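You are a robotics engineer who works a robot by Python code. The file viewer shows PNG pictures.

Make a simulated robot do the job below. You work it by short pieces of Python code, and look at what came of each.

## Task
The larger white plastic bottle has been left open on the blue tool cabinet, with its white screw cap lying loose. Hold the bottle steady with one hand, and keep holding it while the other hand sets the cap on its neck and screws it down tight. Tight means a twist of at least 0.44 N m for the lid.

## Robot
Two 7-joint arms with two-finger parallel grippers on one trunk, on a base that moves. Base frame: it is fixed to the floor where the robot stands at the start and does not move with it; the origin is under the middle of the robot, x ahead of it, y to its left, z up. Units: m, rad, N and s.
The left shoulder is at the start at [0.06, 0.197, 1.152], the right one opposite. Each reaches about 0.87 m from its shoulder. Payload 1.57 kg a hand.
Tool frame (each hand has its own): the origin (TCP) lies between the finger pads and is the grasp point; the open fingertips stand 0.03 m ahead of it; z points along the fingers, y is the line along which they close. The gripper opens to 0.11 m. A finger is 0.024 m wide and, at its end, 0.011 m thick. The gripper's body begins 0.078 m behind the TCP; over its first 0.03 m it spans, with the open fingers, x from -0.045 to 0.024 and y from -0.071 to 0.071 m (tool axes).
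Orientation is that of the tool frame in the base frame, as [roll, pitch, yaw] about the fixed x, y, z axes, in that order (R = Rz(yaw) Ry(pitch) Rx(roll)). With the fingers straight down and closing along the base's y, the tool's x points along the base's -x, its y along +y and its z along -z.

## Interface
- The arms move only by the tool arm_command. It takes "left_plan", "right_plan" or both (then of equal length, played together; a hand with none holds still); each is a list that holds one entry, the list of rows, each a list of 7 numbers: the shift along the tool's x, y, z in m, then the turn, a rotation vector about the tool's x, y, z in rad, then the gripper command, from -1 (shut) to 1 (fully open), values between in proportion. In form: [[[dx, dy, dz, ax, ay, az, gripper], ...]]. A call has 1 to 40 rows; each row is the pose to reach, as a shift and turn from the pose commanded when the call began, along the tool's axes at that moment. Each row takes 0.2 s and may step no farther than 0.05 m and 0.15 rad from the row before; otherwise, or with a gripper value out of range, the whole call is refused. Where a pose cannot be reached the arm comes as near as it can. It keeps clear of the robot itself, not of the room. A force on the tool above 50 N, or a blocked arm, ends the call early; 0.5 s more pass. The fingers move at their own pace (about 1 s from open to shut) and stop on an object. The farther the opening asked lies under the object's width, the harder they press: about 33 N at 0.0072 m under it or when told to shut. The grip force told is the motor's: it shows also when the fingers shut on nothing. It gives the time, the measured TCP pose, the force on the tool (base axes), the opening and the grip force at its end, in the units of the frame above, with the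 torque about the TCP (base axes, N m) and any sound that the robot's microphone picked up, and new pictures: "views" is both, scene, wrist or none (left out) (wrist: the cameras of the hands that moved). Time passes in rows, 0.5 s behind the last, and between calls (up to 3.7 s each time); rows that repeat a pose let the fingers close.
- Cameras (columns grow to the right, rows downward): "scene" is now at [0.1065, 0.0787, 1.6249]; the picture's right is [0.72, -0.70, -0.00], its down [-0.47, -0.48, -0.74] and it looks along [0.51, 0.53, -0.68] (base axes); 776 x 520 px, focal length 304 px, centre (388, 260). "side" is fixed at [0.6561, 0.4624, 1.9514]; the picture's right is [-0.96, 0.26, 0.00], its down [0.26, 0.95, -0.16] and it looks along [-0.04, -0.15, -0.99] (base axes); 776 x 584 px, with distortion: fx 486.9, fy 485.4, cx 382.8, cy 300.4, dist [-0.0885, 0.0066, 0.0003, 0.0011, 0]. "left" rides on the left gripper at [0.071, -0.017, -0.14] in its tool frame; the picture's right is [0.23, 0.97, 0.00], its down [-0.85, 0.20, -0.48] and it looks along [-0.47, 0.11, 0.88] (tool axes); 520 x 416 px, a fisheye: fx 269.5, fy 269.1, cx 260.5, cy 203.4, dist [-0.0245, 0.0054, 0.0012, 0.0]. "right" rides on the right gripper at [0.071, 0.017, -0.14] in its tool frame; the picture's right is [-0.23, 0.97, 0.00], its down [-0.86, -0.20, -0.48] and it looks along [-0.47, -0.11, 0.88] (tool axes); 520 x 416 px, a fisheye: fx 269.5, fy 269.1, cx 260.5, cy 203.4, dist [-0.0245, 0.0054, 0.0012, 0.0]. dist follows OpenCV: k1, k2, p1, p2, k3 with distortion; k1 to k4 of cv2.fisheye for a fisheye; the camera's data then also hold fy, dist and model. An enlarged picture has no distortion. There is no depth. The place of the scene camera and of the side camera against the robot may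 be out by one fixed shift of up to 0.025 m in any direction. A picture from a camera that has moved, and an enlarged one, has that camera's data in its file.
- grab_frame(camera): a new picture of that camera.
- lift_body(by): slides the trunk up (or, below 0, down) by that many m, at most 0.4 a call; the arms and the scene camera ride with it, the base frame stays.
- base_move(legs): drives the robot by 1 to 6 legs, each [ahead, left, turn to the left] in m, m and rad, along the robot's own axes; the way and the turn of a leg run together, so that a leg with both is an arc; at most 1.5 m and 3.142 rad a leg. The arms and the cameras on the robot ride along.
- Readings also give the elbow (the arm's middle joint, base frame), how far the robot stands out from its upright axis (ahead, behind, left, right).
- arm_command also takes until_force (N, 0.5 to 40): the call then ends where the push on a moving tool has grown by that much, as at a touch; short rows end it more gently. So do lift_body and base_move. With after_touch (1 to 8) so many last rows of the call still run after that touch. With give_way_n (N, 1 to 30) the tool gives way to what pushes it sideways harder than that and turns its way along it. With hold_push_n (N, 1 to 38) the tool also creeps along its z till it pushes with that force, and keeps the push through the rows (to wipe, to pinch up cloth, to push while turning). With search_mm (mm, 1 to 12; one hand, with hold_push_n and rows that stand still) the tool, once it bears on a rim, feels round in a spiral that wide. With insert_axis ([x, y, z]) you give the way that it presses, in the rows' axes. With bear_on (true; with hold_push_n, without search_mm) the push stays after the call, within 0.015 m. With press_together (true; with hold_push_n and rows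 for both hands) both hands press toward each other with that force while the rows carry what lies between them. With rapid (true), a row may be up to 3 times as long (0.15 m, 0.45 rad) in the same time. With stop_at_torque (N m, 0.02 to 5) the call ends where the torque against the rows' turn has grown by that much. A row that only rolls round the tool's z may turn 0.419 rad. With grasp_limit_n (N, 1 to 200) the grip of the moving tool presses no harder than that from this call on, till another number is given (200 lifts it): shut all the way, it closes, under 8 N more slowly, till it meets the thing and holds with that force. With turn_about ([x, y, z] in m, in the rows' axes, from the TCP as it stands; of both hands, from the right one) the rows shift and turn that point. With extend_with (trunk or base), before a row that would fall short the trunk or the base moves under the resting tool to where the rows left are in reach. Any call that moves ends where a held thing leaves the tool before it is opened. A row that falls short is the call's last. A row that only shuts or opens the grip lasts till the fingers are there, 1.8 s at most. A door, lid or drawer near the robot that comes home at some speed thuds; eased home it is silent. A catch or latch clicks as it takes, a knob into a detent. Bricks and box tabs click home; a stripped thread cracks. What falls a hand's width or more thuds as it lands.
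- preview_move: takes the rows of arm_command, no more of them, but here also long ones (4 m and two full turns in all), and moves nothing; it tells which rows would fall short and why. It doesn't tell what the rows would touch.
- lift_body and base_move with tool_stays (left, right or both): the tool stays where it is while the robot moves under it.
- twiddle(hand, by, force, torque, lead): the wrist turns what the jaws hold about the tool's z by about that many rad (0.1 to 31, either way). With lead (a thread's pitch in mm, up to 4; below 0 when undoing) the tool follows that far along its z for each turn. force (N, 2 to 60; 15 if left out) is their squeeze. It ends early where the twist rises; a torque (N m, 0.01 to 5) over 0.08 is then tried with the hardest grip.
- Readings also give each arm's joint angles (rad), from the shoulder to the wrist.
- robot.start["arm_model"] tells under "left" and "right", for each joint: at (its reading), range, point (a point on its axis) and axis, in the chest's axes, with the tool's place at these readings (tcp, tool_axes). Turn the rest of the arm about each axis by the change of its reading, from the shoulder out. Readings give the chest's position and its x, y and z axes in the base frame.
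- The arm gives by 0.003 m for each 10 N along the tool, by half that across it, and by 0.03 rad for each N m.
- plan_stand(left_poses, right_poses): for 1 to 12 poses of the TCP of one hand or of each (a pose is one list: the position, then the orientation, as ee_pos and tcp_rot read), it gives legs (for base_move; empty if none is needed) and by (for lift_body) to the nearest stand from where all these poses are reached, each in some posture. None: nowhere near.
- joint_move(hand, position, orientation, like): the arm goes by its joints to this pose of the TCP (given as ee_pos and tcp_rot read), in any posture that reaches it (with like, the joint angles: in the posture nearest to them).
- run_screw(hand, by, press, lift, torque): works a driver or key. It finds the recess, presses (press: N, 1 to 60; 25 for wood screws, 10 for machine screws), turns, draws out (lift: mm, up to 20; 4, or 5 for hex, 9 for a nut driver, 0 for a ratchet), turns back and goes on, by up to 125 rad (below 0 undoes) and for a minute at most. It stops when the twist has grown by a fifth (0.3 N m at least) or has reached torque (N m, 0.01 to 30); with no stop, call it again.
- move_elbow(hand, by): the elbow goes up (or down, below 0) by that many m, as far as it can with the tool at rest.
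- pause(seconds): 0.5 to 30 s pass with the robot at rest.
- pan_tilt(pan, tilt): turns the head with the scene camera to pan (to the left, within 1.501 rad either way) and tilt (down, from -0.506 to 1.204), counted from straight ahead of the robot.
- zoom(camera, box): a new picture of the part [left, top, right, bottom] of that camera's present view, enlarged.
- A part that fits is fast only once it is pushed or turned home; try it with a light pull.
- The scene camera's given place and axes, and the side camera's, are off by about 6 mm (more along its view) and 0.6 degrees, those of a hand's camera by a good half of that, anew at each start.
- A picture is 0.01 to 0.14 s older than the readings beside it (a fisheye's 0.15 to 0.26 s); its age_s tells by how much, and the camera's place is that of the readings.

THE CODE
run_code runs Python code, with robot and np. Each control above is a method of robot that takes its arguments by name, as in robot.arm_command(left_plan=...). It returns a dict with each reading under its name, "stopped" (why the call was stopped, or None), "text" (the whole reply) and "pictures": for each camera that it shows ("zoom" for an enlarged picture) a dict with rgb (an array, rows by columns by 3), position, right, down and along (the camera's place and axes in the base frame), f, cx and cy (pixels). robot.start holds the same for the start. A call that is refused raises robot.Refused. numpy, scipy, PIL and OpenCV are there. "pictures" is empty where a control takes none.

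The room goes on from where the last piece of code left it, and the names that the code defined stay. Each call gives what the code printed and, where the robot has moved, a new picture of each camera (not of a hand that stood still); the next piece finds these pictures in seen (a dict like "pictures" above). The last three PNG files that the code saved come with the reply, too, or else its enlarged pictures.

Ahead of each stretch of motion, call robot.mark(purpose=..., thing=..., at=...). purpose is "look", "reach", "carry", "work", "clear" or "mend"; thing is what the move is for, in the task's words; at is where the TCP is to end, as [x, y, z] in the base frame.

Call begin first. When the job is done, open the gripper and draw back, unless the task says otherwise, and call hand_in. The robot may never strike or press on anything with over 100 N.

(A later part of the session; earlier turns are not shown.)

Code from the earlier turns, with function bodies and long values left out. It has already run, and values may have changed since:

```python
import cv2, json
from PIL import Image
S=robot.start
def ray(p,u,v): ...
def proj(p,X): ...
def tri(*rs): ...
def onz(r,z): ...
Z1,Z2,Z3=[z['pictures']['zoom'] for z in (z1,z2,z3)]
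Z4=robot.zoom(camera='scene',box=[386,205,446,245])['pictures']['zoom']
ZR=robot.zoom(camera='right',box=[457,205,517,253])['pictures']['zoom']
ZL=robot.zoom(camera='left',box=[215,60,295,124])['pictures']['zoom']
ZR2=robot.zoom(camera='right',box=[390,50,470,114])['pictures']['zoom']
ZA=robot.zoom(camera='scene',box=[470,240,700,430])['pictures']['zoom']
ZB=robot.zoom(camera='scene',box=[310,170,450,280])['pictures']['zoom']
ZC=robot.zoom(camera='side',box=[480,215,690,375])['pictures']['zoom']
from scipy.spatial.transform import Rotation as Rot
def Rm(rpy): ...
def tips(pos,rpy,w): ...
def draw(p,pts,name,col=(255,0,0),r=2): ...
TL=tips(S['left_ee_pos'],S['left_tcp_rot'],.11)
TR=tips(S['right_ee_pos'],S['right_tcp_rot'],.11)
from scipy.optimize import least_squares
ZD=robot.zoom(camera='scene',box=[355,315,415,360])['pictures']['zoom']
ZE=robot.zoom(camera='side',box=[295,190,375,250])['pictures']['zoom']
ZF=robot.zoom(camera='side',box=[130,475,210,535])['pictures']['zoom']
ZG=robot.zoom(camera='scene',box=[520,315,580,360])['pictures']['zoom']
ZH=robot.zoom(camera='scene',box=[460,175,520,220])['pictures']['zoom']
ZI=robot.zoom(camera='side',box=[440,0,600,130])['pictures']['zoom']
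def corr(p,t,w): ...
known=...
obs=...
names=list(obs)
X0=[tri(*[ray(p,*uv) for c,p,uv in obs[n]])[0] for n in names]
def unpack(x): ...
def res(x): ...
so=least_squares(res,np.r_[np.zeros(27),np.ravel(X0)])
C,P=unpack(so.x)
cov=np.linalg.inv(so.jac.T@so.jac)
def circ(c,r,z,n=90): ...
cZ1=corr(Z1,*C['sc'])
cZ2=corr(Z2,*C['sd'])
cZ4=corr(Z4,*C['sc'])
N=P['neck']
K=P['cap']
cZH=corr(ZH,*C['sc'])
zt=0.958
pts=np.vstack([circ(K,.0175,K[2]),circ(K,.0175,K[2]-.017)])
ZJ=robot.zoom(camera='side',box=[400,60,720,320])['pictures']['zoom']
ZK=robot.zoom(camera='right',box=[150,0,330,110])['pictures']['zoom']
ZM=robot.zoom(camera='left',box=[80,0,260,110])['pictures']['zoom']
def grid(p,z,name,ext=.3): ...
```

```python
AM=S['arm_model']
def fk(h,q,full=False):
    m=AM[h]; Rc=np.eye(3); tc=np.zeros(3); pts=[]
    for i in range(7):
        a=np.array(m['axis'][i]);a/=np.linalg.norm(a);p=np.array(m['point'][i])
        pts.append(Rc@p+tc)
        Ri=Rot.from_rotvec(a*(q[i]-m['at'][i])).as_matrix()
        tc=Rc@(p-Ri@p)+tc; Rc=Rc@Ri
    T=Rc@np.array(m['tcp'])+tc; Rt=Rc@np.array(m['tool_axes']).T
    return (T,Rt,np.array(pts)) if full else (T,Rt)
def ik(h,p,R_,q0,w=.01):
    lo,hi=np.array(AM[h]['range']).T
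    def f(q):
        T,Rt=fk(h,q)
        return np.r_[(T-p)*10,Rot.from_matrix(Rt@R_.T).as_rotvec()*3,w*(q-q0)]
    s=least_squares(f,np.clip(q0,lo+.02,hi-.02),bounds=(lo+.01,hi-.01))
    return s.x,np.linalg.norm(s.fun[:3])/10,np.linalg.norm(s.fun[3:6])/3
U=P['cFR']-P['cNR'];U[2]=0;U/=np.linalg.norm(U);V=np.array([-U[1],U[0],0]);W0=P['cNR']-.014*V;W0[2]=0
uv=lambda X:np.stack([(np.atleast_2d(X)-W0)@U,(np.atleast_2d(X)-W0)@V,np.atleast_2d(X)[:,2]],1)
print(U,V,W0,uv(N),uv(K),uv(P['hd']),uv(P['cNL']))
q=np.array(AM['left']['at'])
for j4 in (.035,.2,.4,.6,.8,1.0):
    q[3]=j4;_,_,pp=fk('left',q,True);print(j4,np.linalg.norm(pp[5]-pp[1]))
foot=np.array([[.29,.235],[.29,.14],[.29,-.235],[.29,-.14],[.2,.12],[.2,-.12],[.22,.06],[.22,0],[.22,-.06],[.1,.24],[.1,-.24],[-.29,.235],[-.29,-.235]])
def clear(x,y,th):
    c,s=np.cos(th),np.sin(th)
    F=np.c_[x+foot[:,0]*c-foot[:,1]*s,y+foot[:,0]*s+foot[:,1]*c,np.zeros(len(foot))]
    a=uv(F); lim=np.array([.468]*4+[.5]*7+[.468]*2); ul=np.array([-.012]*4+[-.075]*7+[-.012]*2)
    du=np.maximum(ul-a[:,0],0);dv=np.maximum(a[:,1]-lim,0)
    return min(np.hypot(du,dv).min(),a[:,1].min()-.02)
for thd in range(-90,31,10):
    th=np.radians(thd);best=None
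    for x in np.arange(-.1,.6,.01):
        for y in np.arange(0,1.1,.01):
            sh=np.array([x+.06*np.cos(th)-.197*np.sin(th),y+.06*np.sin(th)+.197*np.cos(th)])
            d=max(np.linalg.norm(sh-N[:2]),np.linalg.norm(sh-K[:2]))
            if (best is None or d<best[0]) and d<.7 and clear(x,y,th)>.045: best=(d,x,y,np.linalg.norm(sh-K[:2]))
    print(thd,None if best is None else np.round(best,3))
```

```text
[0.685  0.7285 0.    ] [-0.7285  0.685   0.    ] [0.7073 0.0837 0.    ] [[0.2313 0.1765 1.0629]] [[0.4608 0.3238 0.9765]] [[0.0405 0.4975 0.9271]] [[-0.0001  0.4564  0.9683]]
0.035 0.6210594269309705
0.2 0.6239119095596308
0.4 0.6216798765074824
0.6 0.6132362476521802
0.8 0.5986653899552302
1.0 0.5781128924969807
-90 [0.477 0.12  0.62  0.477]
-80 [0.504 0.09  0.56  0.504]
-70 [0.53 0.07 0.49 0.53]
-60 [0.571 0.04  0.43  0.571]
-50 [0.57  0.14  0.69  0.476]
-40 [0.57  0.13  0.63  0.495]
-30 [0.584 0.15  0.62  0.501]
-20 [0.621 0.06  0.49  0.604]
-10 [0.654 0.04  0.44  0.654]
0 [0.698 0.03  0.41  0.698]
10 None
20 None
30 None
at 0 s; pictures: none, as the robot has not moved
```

```python
def toolray(p,uvp,pos,rpy):
    o,d=ray(p,*uvp);R_=Rm(rpy);return R_.T@(o-np.array(pos)),R_.T@d
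cZC=corr(ZC,*C['sd']);cZI=corr(ZI,*C['sd'])
for a,b in [((236,380),(252,157)),((213,306),(222,78))]:
    print(tri(toolray(cZC,a,S['left_ee_pos'],S['left_tcp_rot']),toolray(cZI,b,S['right_ee_pos'],S['right_tcp_rot'])))
def Rz(a): return Rot.from_euler('z',a).as_matrix()
def Rside(psi,tilt):
    z=np.array([np.cos(tilt)*np.cos(psi),np.cos(tilt)*np.sin(psi),-np.sin(tilt)])
    y=np.array([np.sin(psi),-np.cos(psi),0]);return np.stack([np.cross(y,z),y,z],1)
def Rdown(yaw): return Rz(yaw)@np.diag([-1.,1,-1])
bx,by,bth,cz=.14,.665,np.radians(-45),1.281
print(clear(bx,by,bth),uv([bx,by,0]))
toC=lambda p,R_:(Rz(-bth)@(np.array(p)-[bx,by,cz]),Rz(-bth)@R_)
rng=np.random.default_rng(0)
for psi in (-10,5,20,35):
    Rg=Rside(np.radians(psi),np.radians(17))
    for q0 in ([.3,1,0,1.2,0,-.6,2.8],[.3,1,0,1.2,0,-.6,-2.8],[.3,1,0,1.2,2.,.6,0],[.3,1,0,1.2,-2,.6,0]):
        q,e1,e2=ik('right',*toC([N[0],N[1],1.0],Rg),np.array(q0,float))
        print(psi,q.round(2),round(e1,4),round(e2,4))
for yaw in (-45,0,45,90,135):
    for X in ([K[0],K[1],.991],[N[0],N[1],1.095]):
        q,e1,e2=ik('left',*toC(X,Rdown(np.radians(yaw))),np.array([.3,1,0,1,0,1,0]))
        print(yaw,q.round(2),round(e1,4),round(e2,4))
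rp=lambda R_:list(map(float,Rot.from_matrix(R_).as_euler('xyz')))
print(robot.plan_stand(left_poses=[[float(K[0]),float(K[1]),.991]+rp(Rdown(1.)),[float(N[0]),float(N[1]),1.1]+rp(Rdown(1.))],right_poses=[[float(N[0]),float(N[1]),1.0]+rp(Rside(.3,.3))])['text'])
```

```text
(array([-0.05  ,  0.0136, -0.1172]), [0.0065, 0.0065])
(array([-0.0507, -0.0127, -0.1188]), [0.0059, 0.0059])
0.04646264721523413 [[0.0349 0.8116 0.    ]]
-10 [-0.38  1.33  0.36  1.41 -0.03 -0.83  2.78] 0.0 0.0
-10 [-0.76  1.3  -0.18  1.41  0.06 -0.82 -2.99] 0.0 0.0
-10 [ 0.15  2.17  1.58  1.4   2.85  0.68 -1.75] 0.0044 0.0357
-10 [-1.39  1.91 -1.28  1.4  -2.85  0.68  1.36] 0.0044 0.0356
5 [-0.22  1.37  0.44  1.36 -0.57 -0.68  2.99] 0.0 0.0
5 [-0.45  1.31  0.09  1.36 -0.5  -0.81 -2.99] 0.0 0.0
5 [-0.27  1.35  0.36  1.36  2.58  0.71 -0.08] 0.0 0.0
5 [ 0.23  2.23  1.72  1.36 -2.85  0.35 -2.49] 0.0 0.0003
20 [ 0.21  1.81  1.23  1.25 -1.57 -0.09  2.99] 0.007 0.038
20 [-0.4   1.38  0.01  1.17 -0.99 -0.87 -2.64] 0.0 0.0
20 [-0.2   1.41  0.35  1.17  1.95  0.69  0.37] 0.0 0.0
20 [ 0.21  1.87  1.31  1.17 -2.85 -0.11 -2.08] 0.0 0.0001
35 [ 0.23  1.72  1.15  1.36 -1.57 -0.12  2.99] 0.0384 0.2176
35 [-0.47  1.56 -0.34  0.78 -1.13 -1.13 -2.24] 0.0 0.0
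35 [-0.31  1.54  0.06  0.78  1.64  0.97  0.86] 0.0 0.0
35 [-0.04  1.67  0.8   0.78 -2.35 -0.69 -2.14] 0.0 0.0
-45 [ 0.59  0.88  0.09  1.59 -0.11  0.68 -0.46] 0.0 0.0
-45 [ 0.07  0.96  0.07  1.04 -0.06  1.15 -0.01] 0.0 0.0
0 [ 0.45  0.88 -0.11  1.59  0.14  0.68  0.16] 0.0 0.0
0 [-0.01  0.96 -0.09  1.04  0.08  1.15  0.71] 0.0 0.0
45 [ 0.32  0.91 -0.3   1.59  0.37  0.71  0.78] 0.0 0.0
45 [-0.08  0.97 -0.24  1.04  0.22  1.16  1.43] 0.0 0.0
90 [ 0.2   0.94 -0.47  1.59  0.56  0.75  1.43] 0.0 0.0
90 [-0.15  0.99 -0.38  1.04  0.35  1.18  2.15] 0.0 0.0
135 [ 0.11  0.99 -0.61  1.59  0.72  0.8   2.12] 0.0 0.0
135 [-0.21  1.01 -0.51  1.04  0.46  1.2   2.88] 0.0 0.0
legs: [[0.15, 0.525, 0.0], [0.0, 0.0, -0.524]]
by: 0.1
at 0 s; pictures: scene, side
```

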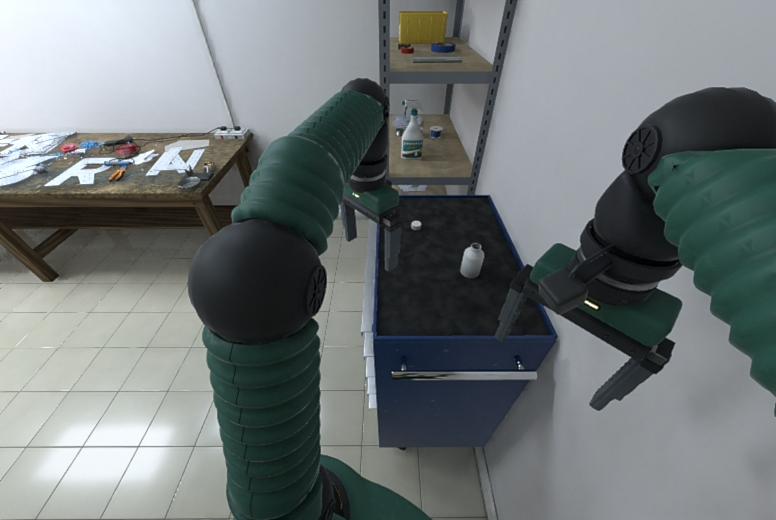

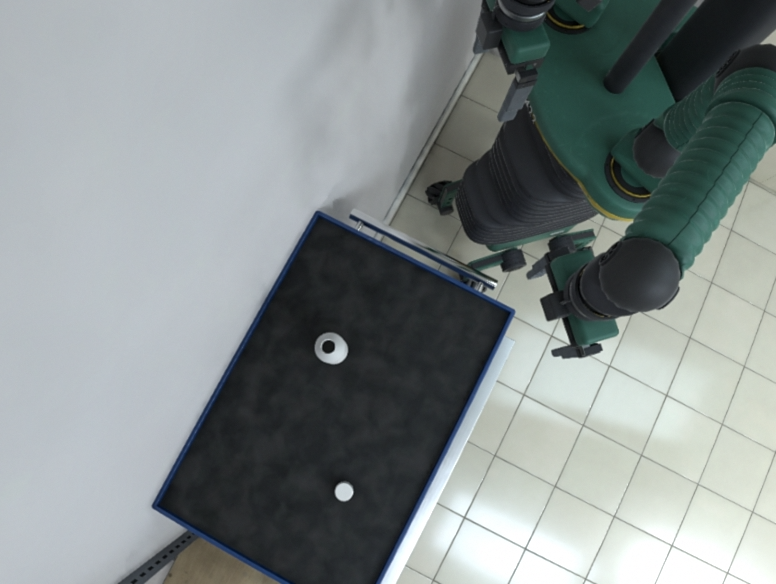

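```python
def arc(a,l,t,s):
    th=t*s
    return (a*np.sin(th)-l*(1-np.cos(th)))/t,(a*(1-np.cos(th))+l*np.sin(th))/t,th
t=bth
M=np.array([[np.sin(t),-(1-np.cos(t))],[1-np.cos(t),np.sin(t)]])/t
a_,l_=np.linalg.solve(M,[bx,by]);print(a_,l_)
rect=np.array([[.29,y] for y in np.linspace(-.24,.24,49)]+[[x,s*.24] for x in np.linspace(-.29,.29,30) for s in(-1,1)])
for s in np.linspace(.001,1,11):
    x,y,th=arc(a_,l_,t,s)
    F=np.c_[rect,np.zeros(len(rect))]@Rz(th).T+[x,y,0];w=uv(F)
    d1=np.hypot(np.maximum(-.012-w[:,0],0),np.maximum(w[:,1]-.468,0)).min()
    d2=np.hypot(np.maximum(-.08-w[:,0],0),np.maximum(w[:,1]-.42,0)).min()
    d3=np.hypot(np.maximum(.04-w[:,0],0),np.maximum(w[:,1]-.498,0)).min()
    print(round(s,1),np.round([x,y,th,d1,d2,d3,w[:,1].min()],3))
```

```text
-0.1284165664740587 0.6854374050018871
0.0 [-0.     0.001 -0.001  0.16   0.092  0.212  0.083]
0.1 [-0.01   0.07  -0.079  0.121  0.056  0.173  0.137]
0.2 [-0.015  0.139 -0.158  0.081  0.04   0.133  0.189]
0.3 [-0.014  0.209 -0.236  0.04   0.036  0.091  0.24 ]
0.4 [-0.008  0.278 -0.315  0.022  0.036  0.048  0.29 ]
0.5 [ 0.004  0.347 -0.393  0.019  0.039  0.009  0.337]
0.6 [ 0.021  0.414 -0.472  0.019  0.046  0.006  0.381]
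0.7 [ 0.043  0.48  -0.55   0.023  0.056  0.004  0.423]
0.8 [ 0.071  0.544 -0.628  0.03   0.069  0.008  0.462]
0.9 [ 0.103  0.606 -0.707  0.041  0.086  0.013  0.497]
1.0 [ 0.14   0.665 -0.785  0.046  0.094  0.016  0.514]
at 0 s; pictures: none, as the robot has not moved
```

```python
def leg(p0,p1):
    t=p1[2]-p0[2];d=Rz(-p0[2])[:2,:2]@(np.array(p1[:2])-p0[:2])
    M=np.array([[np.sin(t),-(1-np.cos(t))],[1-np.cos(t),np.sin(t)]])/t
    return [*map(float,np.linalg.solve(M,d)),float(t)]
way=[(0,0,0),(-.025,.5,-.6),(.138,.667,bth)]
legs=[leg(way[i],way[i+1]) for i in range(2)];print(legs)
mn=9
for p0,lg in zip(way,legs):
    for s in np.linspace(.001,1,12):
        x,y,th=arc(*lg,s);x,y=Rz(p0[2])[:2,:2]@[x,y]+p0[:2];th+=p0[2]
        w=uv(np.c_[rect,np.zeros(len(rect))]@Rz(th).T+[x,y,0])
        d1=np.hypot(np.maximum(-.012-w[:,0],0),np.maximum(w[:,1]-.468,0)).min()
        d2=np.hypot(np.maximum(-.08-w[:,0],0),np.maximum(w[:,1]-.42,0)).min()
        mn=min(mn,d1,d2)
print(mn)
if mn>.04:
    e=Rz(bth)@np.array(S['right_ee_pos'])+[.138,.667,.12]
    robot.mark(purpose='reach',thing='larger white plastic bottle',at=[float(v) for v in e])
    r=robot.base_move(legs=legs);print(r['text'])
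    if not r['stopped']:
        r=robot.lift_body(by=.12);print(r['text'])
```

```text
[[-0.17424546107824365, 0.4774092215648741, -0.6], [0.018810568453339123, 0.23293865931561009, -0.1853981633974483]]
0.04913599231485127
time_s: 5.8
left_ee_pos: [0.7187, 0.6931, 1.2426]
left_tcp_rot: [-3.139, -0.003, 2.364]
left_force: [-1.0, 0.2, -0.2]
left_wrist_torque: [-0.01, 0.0, 0.0]
left_grip_width: 0.1101
left_grasp_force: 0.1
left_joint angles: [0.504, 0.188, -0.115, 1.377, 0.023, 1.578, -0.616]
left_elbow: [0.41, 0.741, 1.4484]
right_ee_pos: [0.4543, 0.4522, 1.2952]
right_tcp_rot: [-3.139, -0.001, 2.364]
right_force: [-1.1, -0.5, 0.5]
right_wrist_torque: [-0.02, 0.04, 0.0]
right_grip_width: 0.1102
right_grasp_force: 0.0
right_joint angles: [-0.347, 0.279, 0.49, 1.119, -0.134, 1.775, 0.796]
right_elbow: [0.1523, 0.4511, 1.442]
trunk travel left (down, up): [-0.648, 0.342]
robot x, y, heading: [0.1372, 0.6668, -0.777]
stands out: [0.445, 0.318, 0.498, 0.301]
chest position: [0.141, 0.6678, 1.152]
chest axes: [[0.7119, -0.7022, -0.0016], [0.7022, 0.7119, -0.0024], [0.0029, 0.0006, 1.0]]
head pan, tilt: [0.801, 0.74]
time_s: 7.8
left_ee_pos: [0.7167, 0.6918, 1.3631]
left_tcp_rot: [-3.141, 0.0, 2.364]
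left_force: [-0.1, -0.8, -0.5]
left_wrist_torque: [-0.02, 0.0, 0.0]
left_grip_width: 0.1101
left_grasp_force: 0.1
left_joint angles: [0.508, 0.188, -0.11, 1.379, 0.021, 1.578, -0.616]
left_elbow: [0.4101, 0.7408, 1.5703]
right_ee_pos: [0.4543, 0.4506, 1.4137]
right_tcp_rot: [-3.139, -0.001, 2.364]
right_force: [-0.3, -1.4, -0.5]
right_wrist_torque: [-0.05, -0.01, 0.01]
right_grip_width: 0.1102
right_grasp_force: 0.0
right_joint angles: [-0.353, 0.278, 0.483, 1.121, -0.131, 1.773, 0.794]
right_elbow: [0.1542, 0.4518, 1.5587]
trunk travel left (down, up): [-0.768, 0.222]
robot x, y, heading: [0.1369, 0.6665, -0.777]
stands out: [0.446, 0.319, 0.497, 0.301]
chest position: [0.1415, 0.6666, 1.2718]
chest axes: [[0.7119, -0.7023, -0.0017], [0.7023, 0.7119, -0.0015], [0.0022, -0.0001, 1.0]]
head pan, tilt: [0.801, 0.74]
at 8 s; pictures: scene, right, left, side
```

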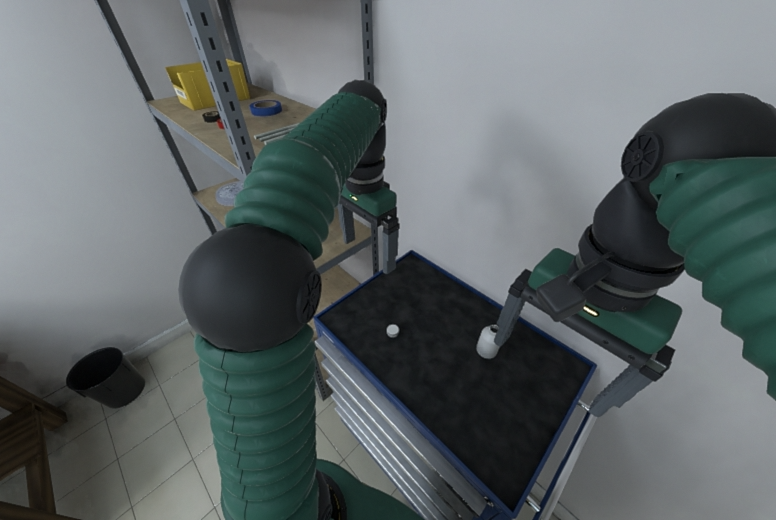

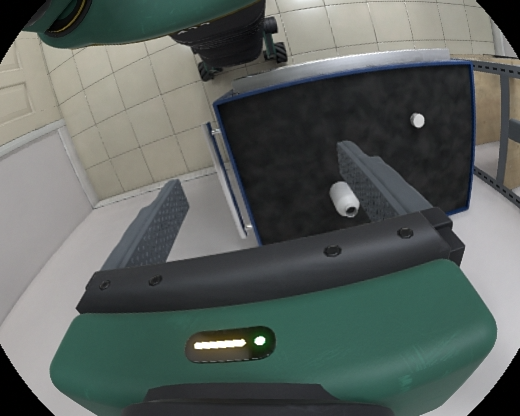

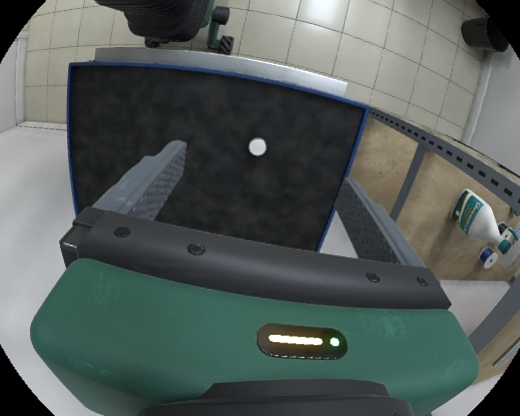

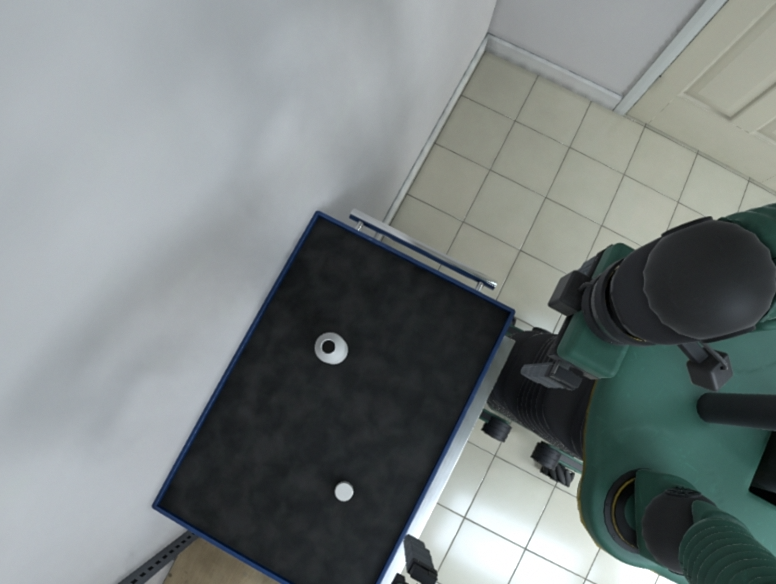

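```python
st=r
Y1=robot.zoom(camera='right',box=[305,160,385,240])['pictures']['zoom']
Y2=robot.zoom(camera='right',box=[378,80,458,160])['pictures']['zoom']
Y3=robot.zoom(camera='left',box=[218,107,298,187])['pictures']['zoom']
bpts=lambda N:np.vstack([circ(N,.014,N[2]),circ(N,.028,N[2]-.105),circ(N,.028,N[2]-.028)])
kpts=lambda K:np.vstack([circ(K,.017,K[2],40),circ(K,.017,K[2]-.016,40)])
draw(Y1,bpts(N),'a.png',r=1);draw(Y2,kpts(K),'b.png',r=1);draw(Y3,kpts(K),'c.png',r=1)
seen1=dict(seen)
```

```text
at 8 s; pictures: a.png, b.png, c.png
```

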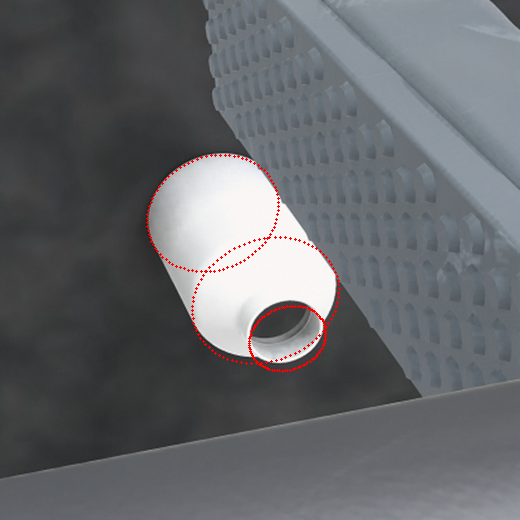

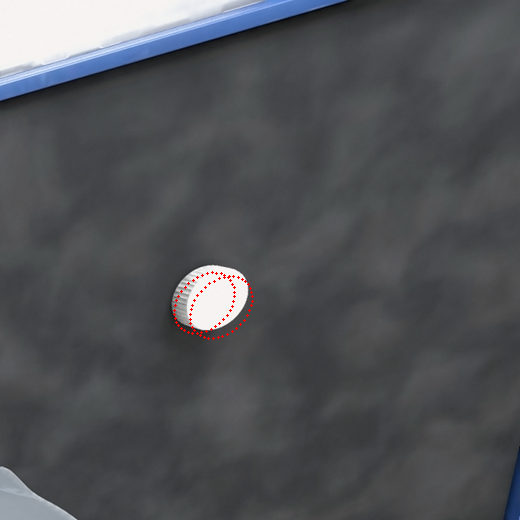

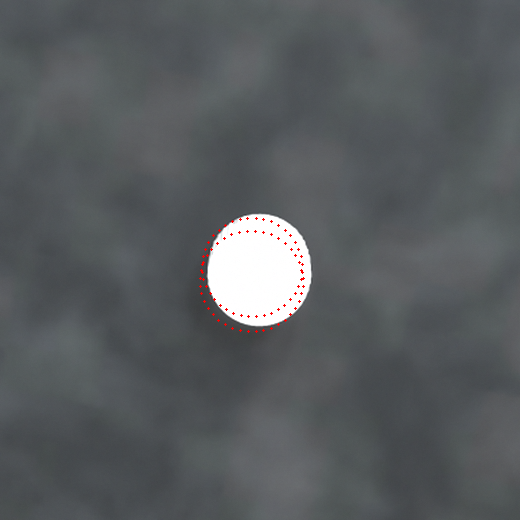

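```python
print(tri(ray(Y2,218,299),ray(Y3,259.5,270)), onz(ray(Y3,259.5,270),K[2]), onz(ray(Y1,286,332),N[2]))
def pose(st,h): return np.array(st[h+'_ee_pos']),Rm(st[h+'_tcp_rot'])
def rows(p0,R0,poses):
    return [[*map(float,R0.T@(p-p0)),*map(float,Rot.from_matrix(R0.T@R_).as_rotvec()),float(g)] for p,R_,g in poses]
def steps(p0,R0,poses):
    ps=[(p0,R0,0)]+poses
    return max(np.linalg.norm(a[0]-b[0]) for a,b in zip(ps,ps[1:])),max(Rot.from_matrix(a[1].T@b[1]).magnitude() for a,b in zip(ps,ps[1:]))
def ease(n,k=3):
    v=np.minimum(1,np.minimum(np.arange(1,n+1),np.arange(n,0,-1))/k);return np.cumsum(v)/v.sum()
def bez(Ps,s):
    Ps=[np.array(p,float) for p in Ps]
    while len(Ps)>1: Ps=[a+(b-a)*s for a,b in zip(Ps,Ps[1:])]
    return Ps[0]
def slerp(R0,R1,s): return R0@Rot.from_rotvec(s*Rot.from_matrix(R0.T@R1).as_rotvec()).as_matrix()
G=lambda w:w/.11*2-1
pR,RR=pose(st,'right');pL,RL=pose(st,'left')
psi,tilt=np.radians(-8),np.radians(16)
Rg=Rside(psi,tilt);B=np.array([N[0],N[1],1.0]);pre=B-.075*Rg[:,2]
n=23;ss=ease(n)
roll0=np.radians(-8+44.5)-np.pi
Ra=Rside(psi,np.pi/2)@Rz(roll0);print(Rot.from_matrix(Ra.T@RR).magnitude())
PR=[(bez([pR,[.56,.41,1.25],pre-.09*Rg[:,2]+[0,0,.02],pre],s),Rside(psi,np.pi/2+(tilt-np.pi/2)*s)@Rz(roll0*(1-s)),1) for s in ss]
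K1=np.array([.7875,.6425,.975]);hov=np.array([K1[0],K1[1],1.04]);RLc=Rdown(np.radians(75))
PL=[(bez([pL,hov+[0,0,.15],hov],s),slerp(RL,RLc,s),1+(G(.062)-1)*s) for s in ss]
print(steps(pR,RR,PR),steps(pL,RL,PL))
ch=np.array(st['chest position']);CA=np.array(st['chest axes'])
q=np.array(st['right_joint angles'])
for p,R_,g in PR[::2]:
    q,e1,e2=ik('right',CA@(p-ch),CA@R_,q);pp=fk('right',q,True)[2]@CA+ch
    print(q.round(2),round(e1,4),p.round(3),pp[5].round(2),pp[3].round(2))
print(robot.preview_move(left_plan=[rows(pL,RL,PL)],right_plan=[rows(pR,RR,PR)])['text'])
```

```text
(array([0.7866, 0.6448, 0.9698]), [0.0003, 0.0003]) [0.7853 0.6456 0.9765] [0.7351 0.3749 1.0629]
0.0029271070541709862
(np.float64(0.02775949306330165), 0.13417139030279962) (np.float64(0.018023140420956985), 0.09936141160668524)
[-0.35  0.28  0.48  1.15 -0.13  1.72  0.83] 0.0 [0.459 0.449 1.406] [0.45 0.45 1.65] [0.16 0.45 1.56]
[-0.33  0.24  0.44  1.34 -0.12  1.47  1.  ] 0.0 [0.482 0.44  1.367] [0.45 0.44 1.61] [0.14 0.45 1.57]
[-0.33  0.21  0.4   1.54 -0.11  1.16  1.22] 0.0 [0.506 0.43  1.319] [0.45 0.44 1.55] [0.14 0.45 1.57]
[-0.34  0.22  0.36  1.71 -0.12  0.86  1.46] 0.0 [0.527 0.422 1.272] [0.44 0.43 1.5 ] [0.14 0.45 1.57]
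[-0.39  0.25  0.29  1.86 -0.15  0.55  1.71] 0.0 [0.546 0.414 1.226] [0.43 0.43 1.44] [0.15 0.45 1.57]
[-0.51  0.31  0.13  1.98 -0.15  0.24  1.95] 0.0 [0.563 0.408 1.183] [0.42 0.43 1.38] [0.17 0.45 1.56]
[-0.59  0.42  0.03  2.05 -0.01 -0.06  2.06] 0.0 [0.58  0.402 1.143] [0.42 0.42 1.32] [0.2  0.46 1.54]
[-0.52  0.56  0.1   2.08  0.05 -0.35  2.2 ] 0.0 [0.596 0.397 1.106] [0.41 0.42 1.26] [0.23 0.44 1.52]
[-0.45  0.72  0.19  2.06  0.05 -0.61  2.38] 0.0 [0.614 0.393 1.074] [0.41 0.42 1.21] [0.26 0.41 1.48]
[-0.37  0.9   0.27  1.99  0.01 -0.83  2.55] 0.0 [0.633 0.389 1.048] [0.42 0.42 1.16] [0.29 0.39 1.44]
[-0.31  1.07  0.34  1.88 -0.06 -0.99  2.72] 0.0 [0.654 0.385 1.028] [0.43 0.42 1.11] [0.31 0.36 1.39]
[-0.29  1.16  0.37  1.81 -0.1  -1.04  2.81] 0.0 [0.666 0.383 1.021] [0.43 0.42 1.09] [0.31 0.35 1.37]
every row is in reach
at 8 s; pictures: scene, side
```

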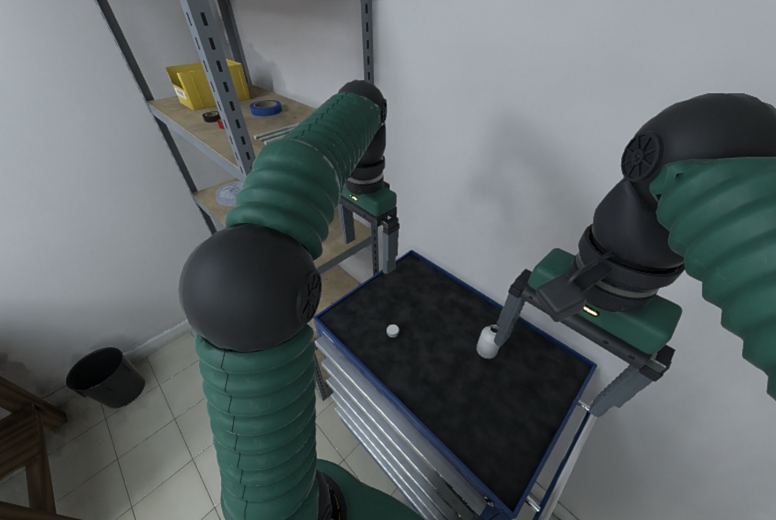

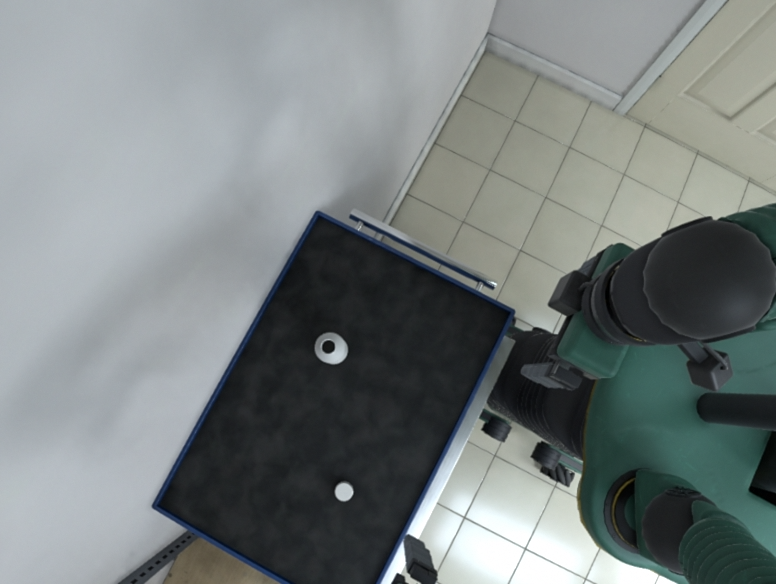

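```python
fl=lambda v:[float(x) for x in v]
robot.mark(purpose='reach',thing='larger white plastic bottle',at=fl(pre))
st=robot.arm_command(left_plan=[rows(pL,RL,PL)],right_plan=[rows(pR,RR,PR)]);print(st['text'])
print(pre,hov,rp(Rg),rp(RLc))
```

```text
time_s: 14.4
left_ee_pos: [0.7853, 0.643, 1.0415]
left_tcp_rot: [3.135, -0.001, -1.836]
left_force: [0.3, 0.3, 0.0]
left_wrist_torque: [0.01, 0.01, -0.02]
left_grip_width: 0.0611
left_grasp_force: 0.1
left_joint angles: [0.248, 0.775, -0.387, 1.614, 0.367, 0.831, 1.299]
left_elbow: [0.5333, 0.6512, 1.4736]
right_ee_pos: [0.6623, 0.3827, 1.0228]
right_tcp_rot: [-3.135, -1.288, -0.147]
right_force: [0.8, -0.3, 0.1]
right_wrist_torque: [0.02, -0.01, 0.04]
right_grip_width: 0.1102
right_grasp_force: 0.1
right_joint angles: [-0.113, 1.222, 0.574, 1.841, -0.127, -1.037, 2.608]
right_elbow: [0.2921, 0.3118, 1.3516]
left joints allow a turn about the tool's z of: [5.236, -2.094]
right joints allow a turn about the tool's z of: [1.571, -1.222]
trunk travel left (down, up): [-0.768, 0.222]
robot x, y, heading: [0.1369, 0.6665, -0.777]
stands out: [0.637, 0.318, 0.495, 0.301]
chest position: [0.1428, 0.6658, 1.2721]
chest axes: [[0.7119, -0.7023, -0.0025], [0.7023, 0.7119, -0.0015], [0.0028, -0.0007, 1.0]]
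head pan, tilt: [0.801, 0.74]
[0.6658 0.3831 1.0207] [0.7875 0.6425 1.04  ] [3.141592653589793, -1.2915436464758039, -0.13962634015954634] [3.1415926535897927, 0.0, -1.8325957145940461]
at 14 s; pictures: scene, right, left, side
```

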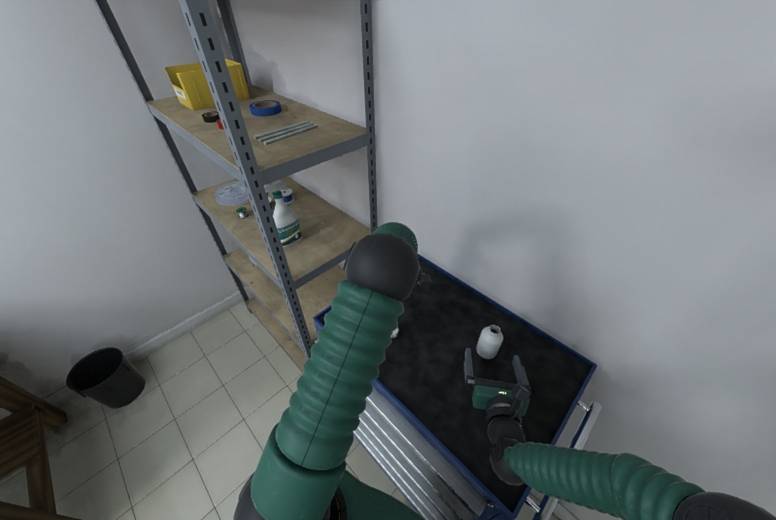

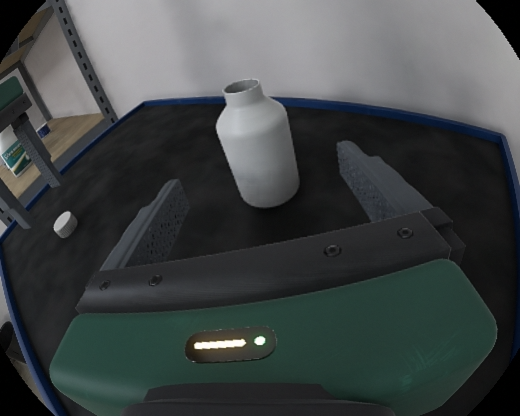

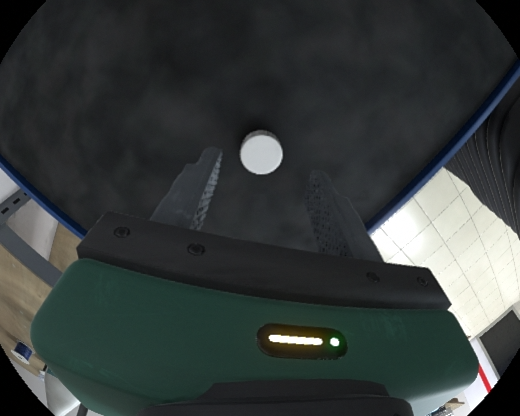

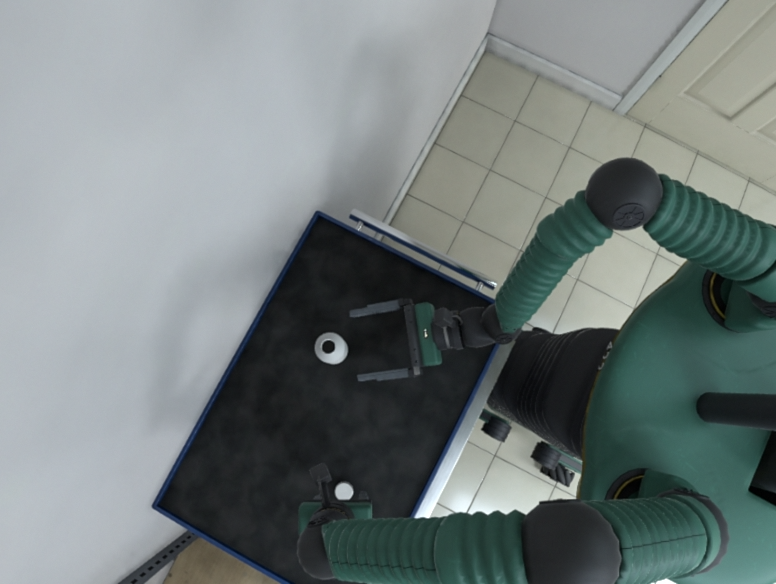

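```python
seen2=dict(seen);st2=st
A1=robot.zoom(camera='right',box=[160,60,360,230])['pictures']['zoom']
A2=robot.zoom(camera='left',box=[190,90,340,230])['pictures']['zoom']
A3=robot.zoom(camera='right',box=[5,160,105,260])['pictures']['zoom']
tp=lambda st,h:tips(st[h+'_ee_pos'],st[h+'_tcp_rot'],st[h+'_grip_width'])
K2=np.array([.7866,.6448,.973])
draw(A1,np.vstack([bpts(N),tp(st,'right')]),'a.png',r=1);draw(A2,np.vstack([kpts(K2),tp(st,'left')]),'b.png',r=1);draw(A3,np.vstack([kpts(K2),tp(st,'left')]),'c.png',r=1)
```

```text
at 14 s; pictures: a.png, b.png, c.png
```

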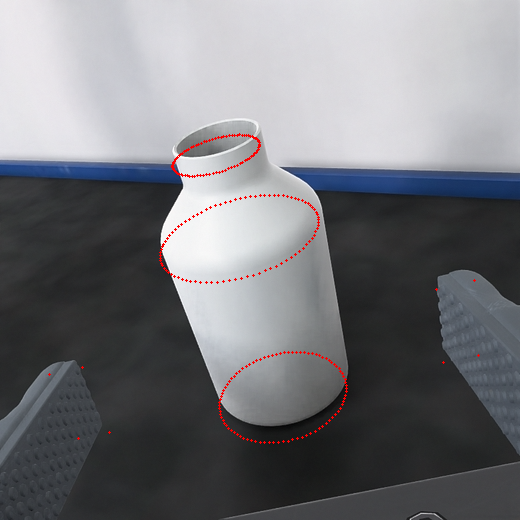

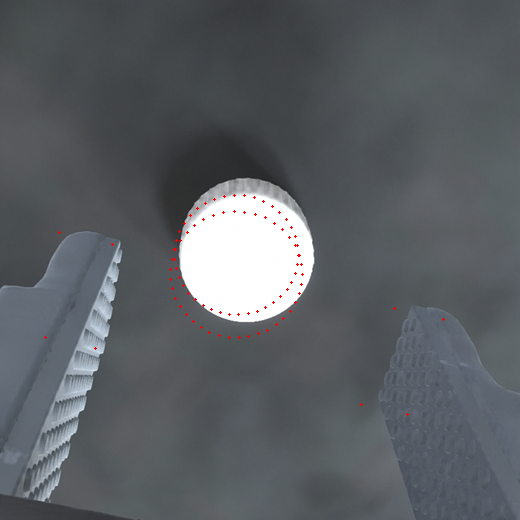

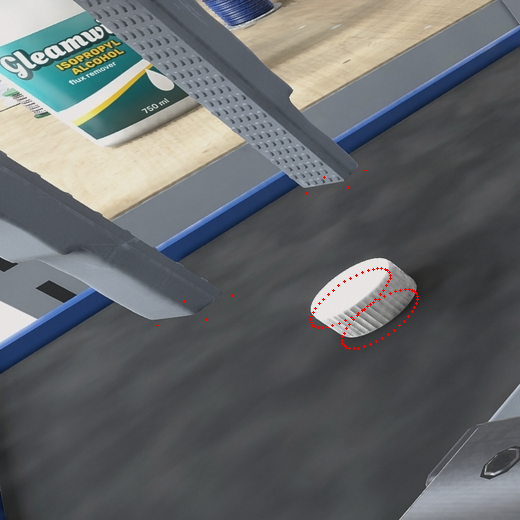

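```python
F1=robot.zoom(camera='right',box=[145,160,215,230])['pictures']['zoom']
F2=robot.zoom(camera='right',box=[315,125,385,195])['pictures']['zoom']
F3=robot.zoom(camera='left',box=[180,130,250,200])['pictures']['zoom']
F4=robot.zoom(camera='left',box=[280,150,350,220])['pictures']['zoom']
Image.fromarray(np.hstack([F1['rgb'],F2['rgb']])).save('a.png')
Image.fromarray(np.hstack([F3['rgb'],F4['rgb']])).save('b.png')
F5=robot.zoom(camera='right',box=[207,55,277,125])['pictures']['zoom']
F6=robot.zoom(camera='side',box=[300,295,420,395])['pictures']['zoom']
Image.fromarray(np.hstack([np.pad(F5['rgb'],((0,64),(0,0),(0,0))),F6['rgb']])).save('c.png')
```

```text
at 14 s; pictures: a.png, b.png, c.png
```

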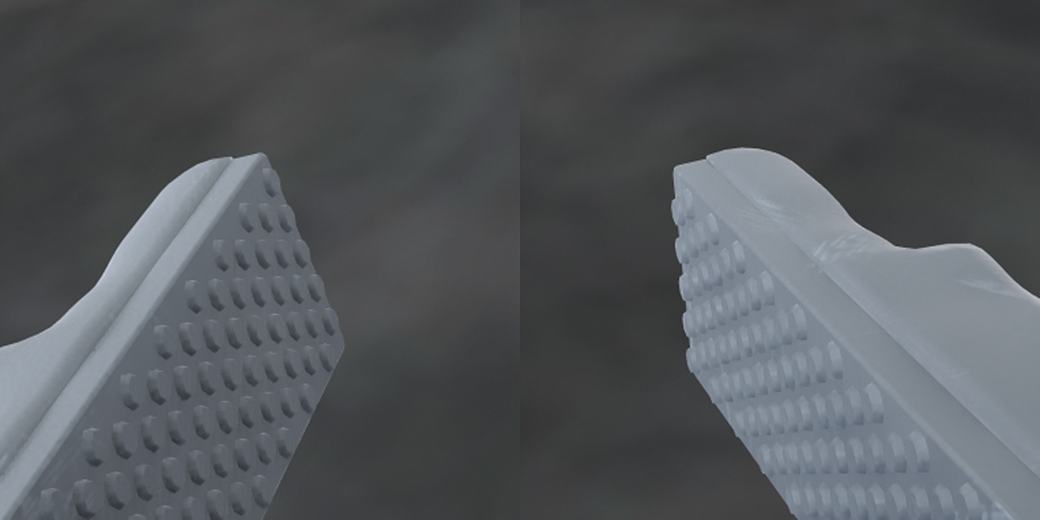

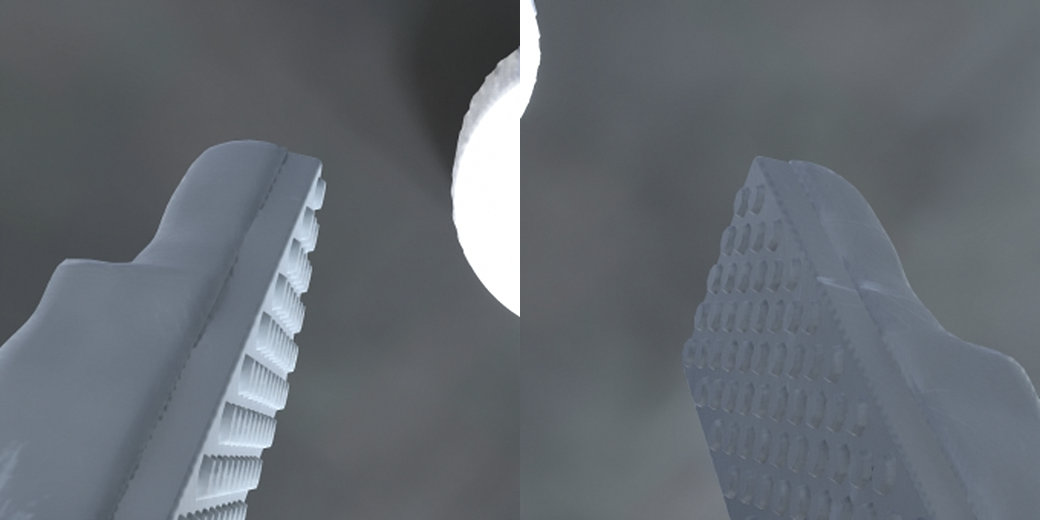

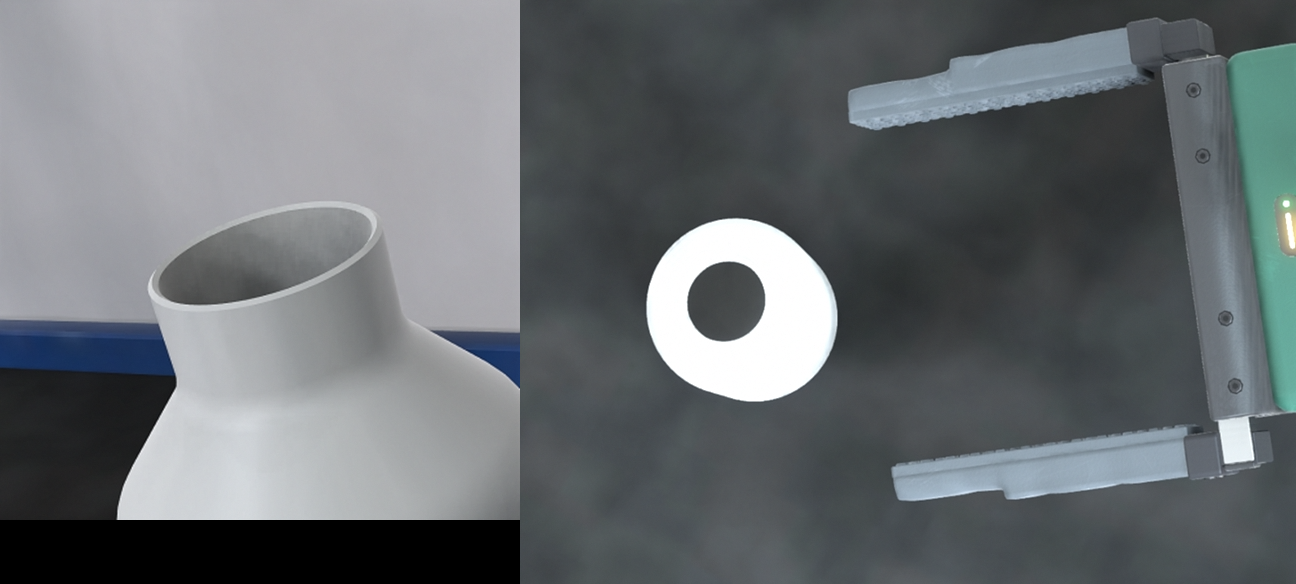

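```python
def corrc(p,t,w):
    A=np.stack([p['right'],p['down'],p['along']],1);return corr(p,A@t,A@w)
# (camera, picture, state, hand, sx, sy, pixel, sigma)
pads=[('R',F1,st2,'right',1,-1,(263,152),.001),('R',F1,st2,'right',-1,-1,(345,348),.001),('R',F2,st2,'right',1,1,(154,166),.001),('R',F2,st2,'right',-1,1,(171,372),.002),
('L',F3,st2,'left',1,-1,(322,158),.001),('L',F4,st2,'left',1,1,(236,155),.001),('L',F4,st2,'left',-1,1,(164,374),.002),
('R',A3,st2,'left',1,-1,(343,181),.004),('R',A3,st2,'left',-1,-1,(303,188),.004),
('sd',F6,st2,'right',1,1,(329,121),.001),('sd',F6,st2,'right',1,-1,(372,466),.001),
('sc',ZA,S,'right',1,-1,(400,452),.003),('sc',ZA,S,'right',1,1,(160,280),.003),('sc',ZB,S,'left',1,1,(240,342),.002),('sc',ZB,S,'left',-1,1,(281,320),.002),('sc',ZB,S,'left',1,-1,(411,469),.002),
('sd',ZC,S,'left',-1,-1,(171,239),.0015),('sd',ZC,S,'left',-1,1,(254,489),.0015),('sd',ZI,S,'right',-1,1,(279,524),.0015),('sd',ZI,S,'right',-1,-1,(189,263),.0015)]
print(proj(A3,tp(st2,'left')).round(0))
obs2={k:list(v) for k,v in obs.items()}
obs2['neck']+=[('R',Y1,(286,332)),('R',F5,(265,255))]
obs2['cap']+=[('R',Y2,(218,299)),('L',Y3,(259.5,270)),('L',A2,(246.5,257)),('R',A3,(349,287))]
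def unpack2(x):
    C,P=unpack(x[:-3]);return C,P,x[-3:]
def cam(c,p,C): return corr(p,*C[c]) if c in('sc','sd') else corrc(p,*C[c])
def res2(x):
    C,P,(a,b,c_)=unpack2(x); r=list(x[:3]/.02)+[(a-.011)/.001,(b-.0005)/.0005,(c_-.03)/.0007]
    for i in range(4):
        k=1 if i<2 else .55
        r+=list(x[3+6*i:6+6*i]/(.004*k))+list(x[6+6*i:9+6*i]/(.007*k))
    for c,p,s_,h,sx,sy,px,sg in pads:
        p0,R0=pose(s_,h);X=p0+R0@[sx*a,sy*(s_[h+'_grip_width']/2+b),c_]
        r+=list((proj(cam(c,p,C),X)[0]-px)/p['f']/sg)
    for n in names:
        for c,p,px in obs2[n]:
            r+=list((proj(cam(c,p,C),P[n])[0]-px)/p['f']/(.001 if c in('sc','sd') else .003))
    r+=[(P['cNL'][2]-P['cNR'][2])/.0005,(P['cFR'][2]-P['cNR'][2])/.0005,np.dot(P['cNL']-P['cNR'],P['cFR']-P['cNR'])/.0005]
    return np.array(r)
so2=least_squares(res2,np.r_[so.x,.011,.0005,.03],x_scale=.001)
C2,P2,abc=unpack2(so2.x);print(so2.cost,C2,P2,abc,so2.fun.round(1),sep='\n')
N=P2['neck'];K=P2['cap']
draw(cam('R',A1,C2),bpts(N),'a.png',r=1);draw(cam('L',A2,C2),kpts(K),'b.png',r=1);draw(cam('R',A3,C2),kpts(K),'c.png',r=1)
```

```text
[[306. 193.]
 [324. 177.]
 [348. 187.]
 [365. 170.]
 [184. 301.]
 [157. 325.]
 [232. 295.]
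 [206. 319.]]
19.438146871879862
{'sc': (array([-0.0043, -0.0119, -0.0083]), array([-0.003 ,  0.0004,  0.0112])), 'sd': (array([ 0.0023, -0.0096, -0.0191]), array([ 0.0007,  0.0007, -0.0035])), 'L': (array([-0.0027, -0.0003,  0.0024]), array([-0.0052, -0.0002,  0.0017])), 'R': (array([0.0013, 0.0028, 0.0025]), array([ 0.0001, -0.0025,  0.0046]))}
{'cNL': array([0.3743, 0.3948, 0.9697]), 'cNR': array([0.6962, 0.0923, 0.9697]), 'cFR': array([1.1494, 0.5747, 0.9697]), 'neck': array([0.7362, 0.3715, 1.0638]), 'cap': array([0.7863, 0.64  , 0.9759]), 'hd': array([0.372 , 0.4519, 0.9298])}
[0.0119 0.0007 0.0297]
[-0.  -0.5 -0.7  0.9  0.3 -0.4 -0.8 -0.3  1.3 -0.4  0.1  1.6  0.8  0.2
 -1.4  0.1  0.1 -0.5 -1.2 -0.1  1.1 -1.3 -0.   0.4  0.6  1.3  1.1  0.
 -0.6  1.2 -0.  -0.1  0.3 -0.5 -0.3  0.1  0.9  1.1 -0.3 -0.   0.3  0.4
 -0.7 -1.4 -0.2  0.  -1.   0.1  0.2 -0.3 -0.3 -0.4  0.2  0.  -0.2 -0.2
 -0.4 -0.3 -0.2 -0.6 -0.1 -0.  -0.2  0.5 -0.3  0.6 -0.4  0.9 -0.3  0.2
 -0.4  0.2  0.2 -1.   1.   0.9 -0.3  0.3  0.  -0.1  0.1 -0.  -0.3  0.1
 -0.2 -0.1  0.5  0.3  0.2 -0.5  0.   0.  -0.6  0.1 -0.4 -0.4  0.1  0.6
 -0.5 -0.1  0.7 -0.2 -1.   0.4  0.3 -0.   0.5 -0.2  0.7  0.4  0.7 -0.
  0.7  0.4  0.2  0.1  0.   0.   0. ]
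at 14 s; pictures: a.png, b.png, c.png
```

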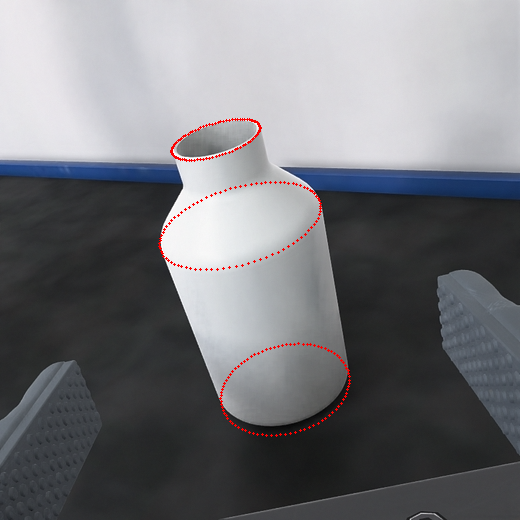

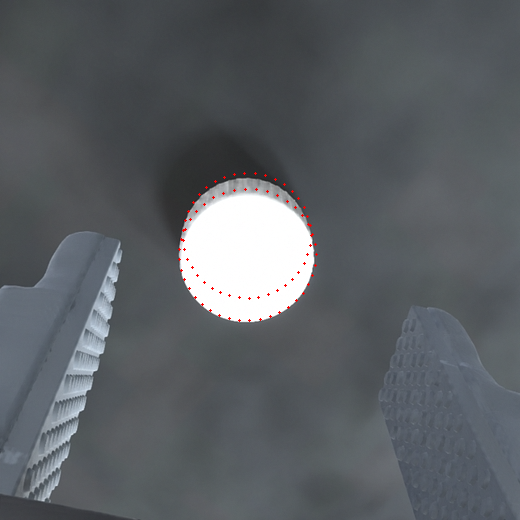

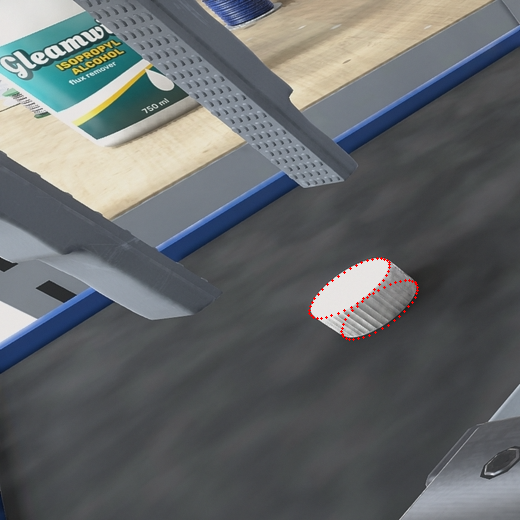

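```python
def brief(st):
    for h in('left','right'):
        print(h,st[h+'_ee_pos'],st[h+'_tcp_rot'],'F',st[h+'_force'],'T',st[h+'_wrist_torque'],'w',st[h+'_grip_width'],st[h+'_grasp_force'],st[h+'_joint angles'])
    print('stopped:',st['stopped'],st['chest position'],[l for l in st['text'].split('\n') if 'sound' in l or 'heard' in l])
pR,RR=pose(st,'right');pL,RL=pose(st,'left')
B=np.array([N[0],N[1],1.001]);gp=np.array([K[0],K[1],.993])
ss=ease(7,2)
PR=[(pR+(B-pR)*s,slerp(RR,Rg,s),1+(G(.074)-1)*s) for s in ss]
PL=[(bez([pL,gp+[0,0,.025],gp],s),slerp(RL,RLc,s),G(.062)) for s in ss]
robot.mark(purpose='reach',thing='larger white plastic bottle',at=fl(B))
st=robot.arm_command(left_plan=[rows(pL,RL,PL)],right_plan=[rows(pR,RR,PR)]);brief(st);print(B,gp)
pR,RR=pose(st,'right');pL,RL=pose(st,'left')
print(RR.T@(B-pR),RL.T@(gp-pL))
A4=robot.zoom(camera='left',box=[190,100,340,240])['pictures']['zoom']
A5=robot.zoom(camera='side',box=[280,295,400,395])['pictures']['zoom']
A6=robot.zoom(camera='right',box=[0,180,110,300])['pictures']['zoom']
draw(cam('L',A4,C2),kpts(K),'a.png',r=1);draw(cam('sd',A5,C2),np.vstack([tp(st,'right'),pR]),'b.png');draw(cam('R',A6,C2),kpts(K),'c.png',r=1)
```

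```text
left [0.7871, 0.6391, 0.9927] [-3.137, 0.005, -1.826] F [0.1, -0.1, -0.2] T [0.02, 0.04, 0.01] w 0.0611 0.1 [0.262, 0.869, -0.356, 1.616, 0.407, 0.721, 1.286]
right [0.736, 0.3723, 1.0021] [-3.14, -1.291, -0.146] F [0.0, 0.8, -0.9] T [-0.01, 0.0, -0.01] w 0.0742 0.0 [-0.206, 1.358, 0.571, 1.473, -0.126, -0.833, 2.611]
stopped: None [0.1427, 0.6655, 1.2703] []
[0.7362 0.3715 1.001 ] [0.7863 0.64   0.993 ]
[-0.001   0.0008  0.0006] [-0.0006  0.001  -0.0003]
at 16 s; pictures: scene, right, left, side, a.png, b.png, c.png
```

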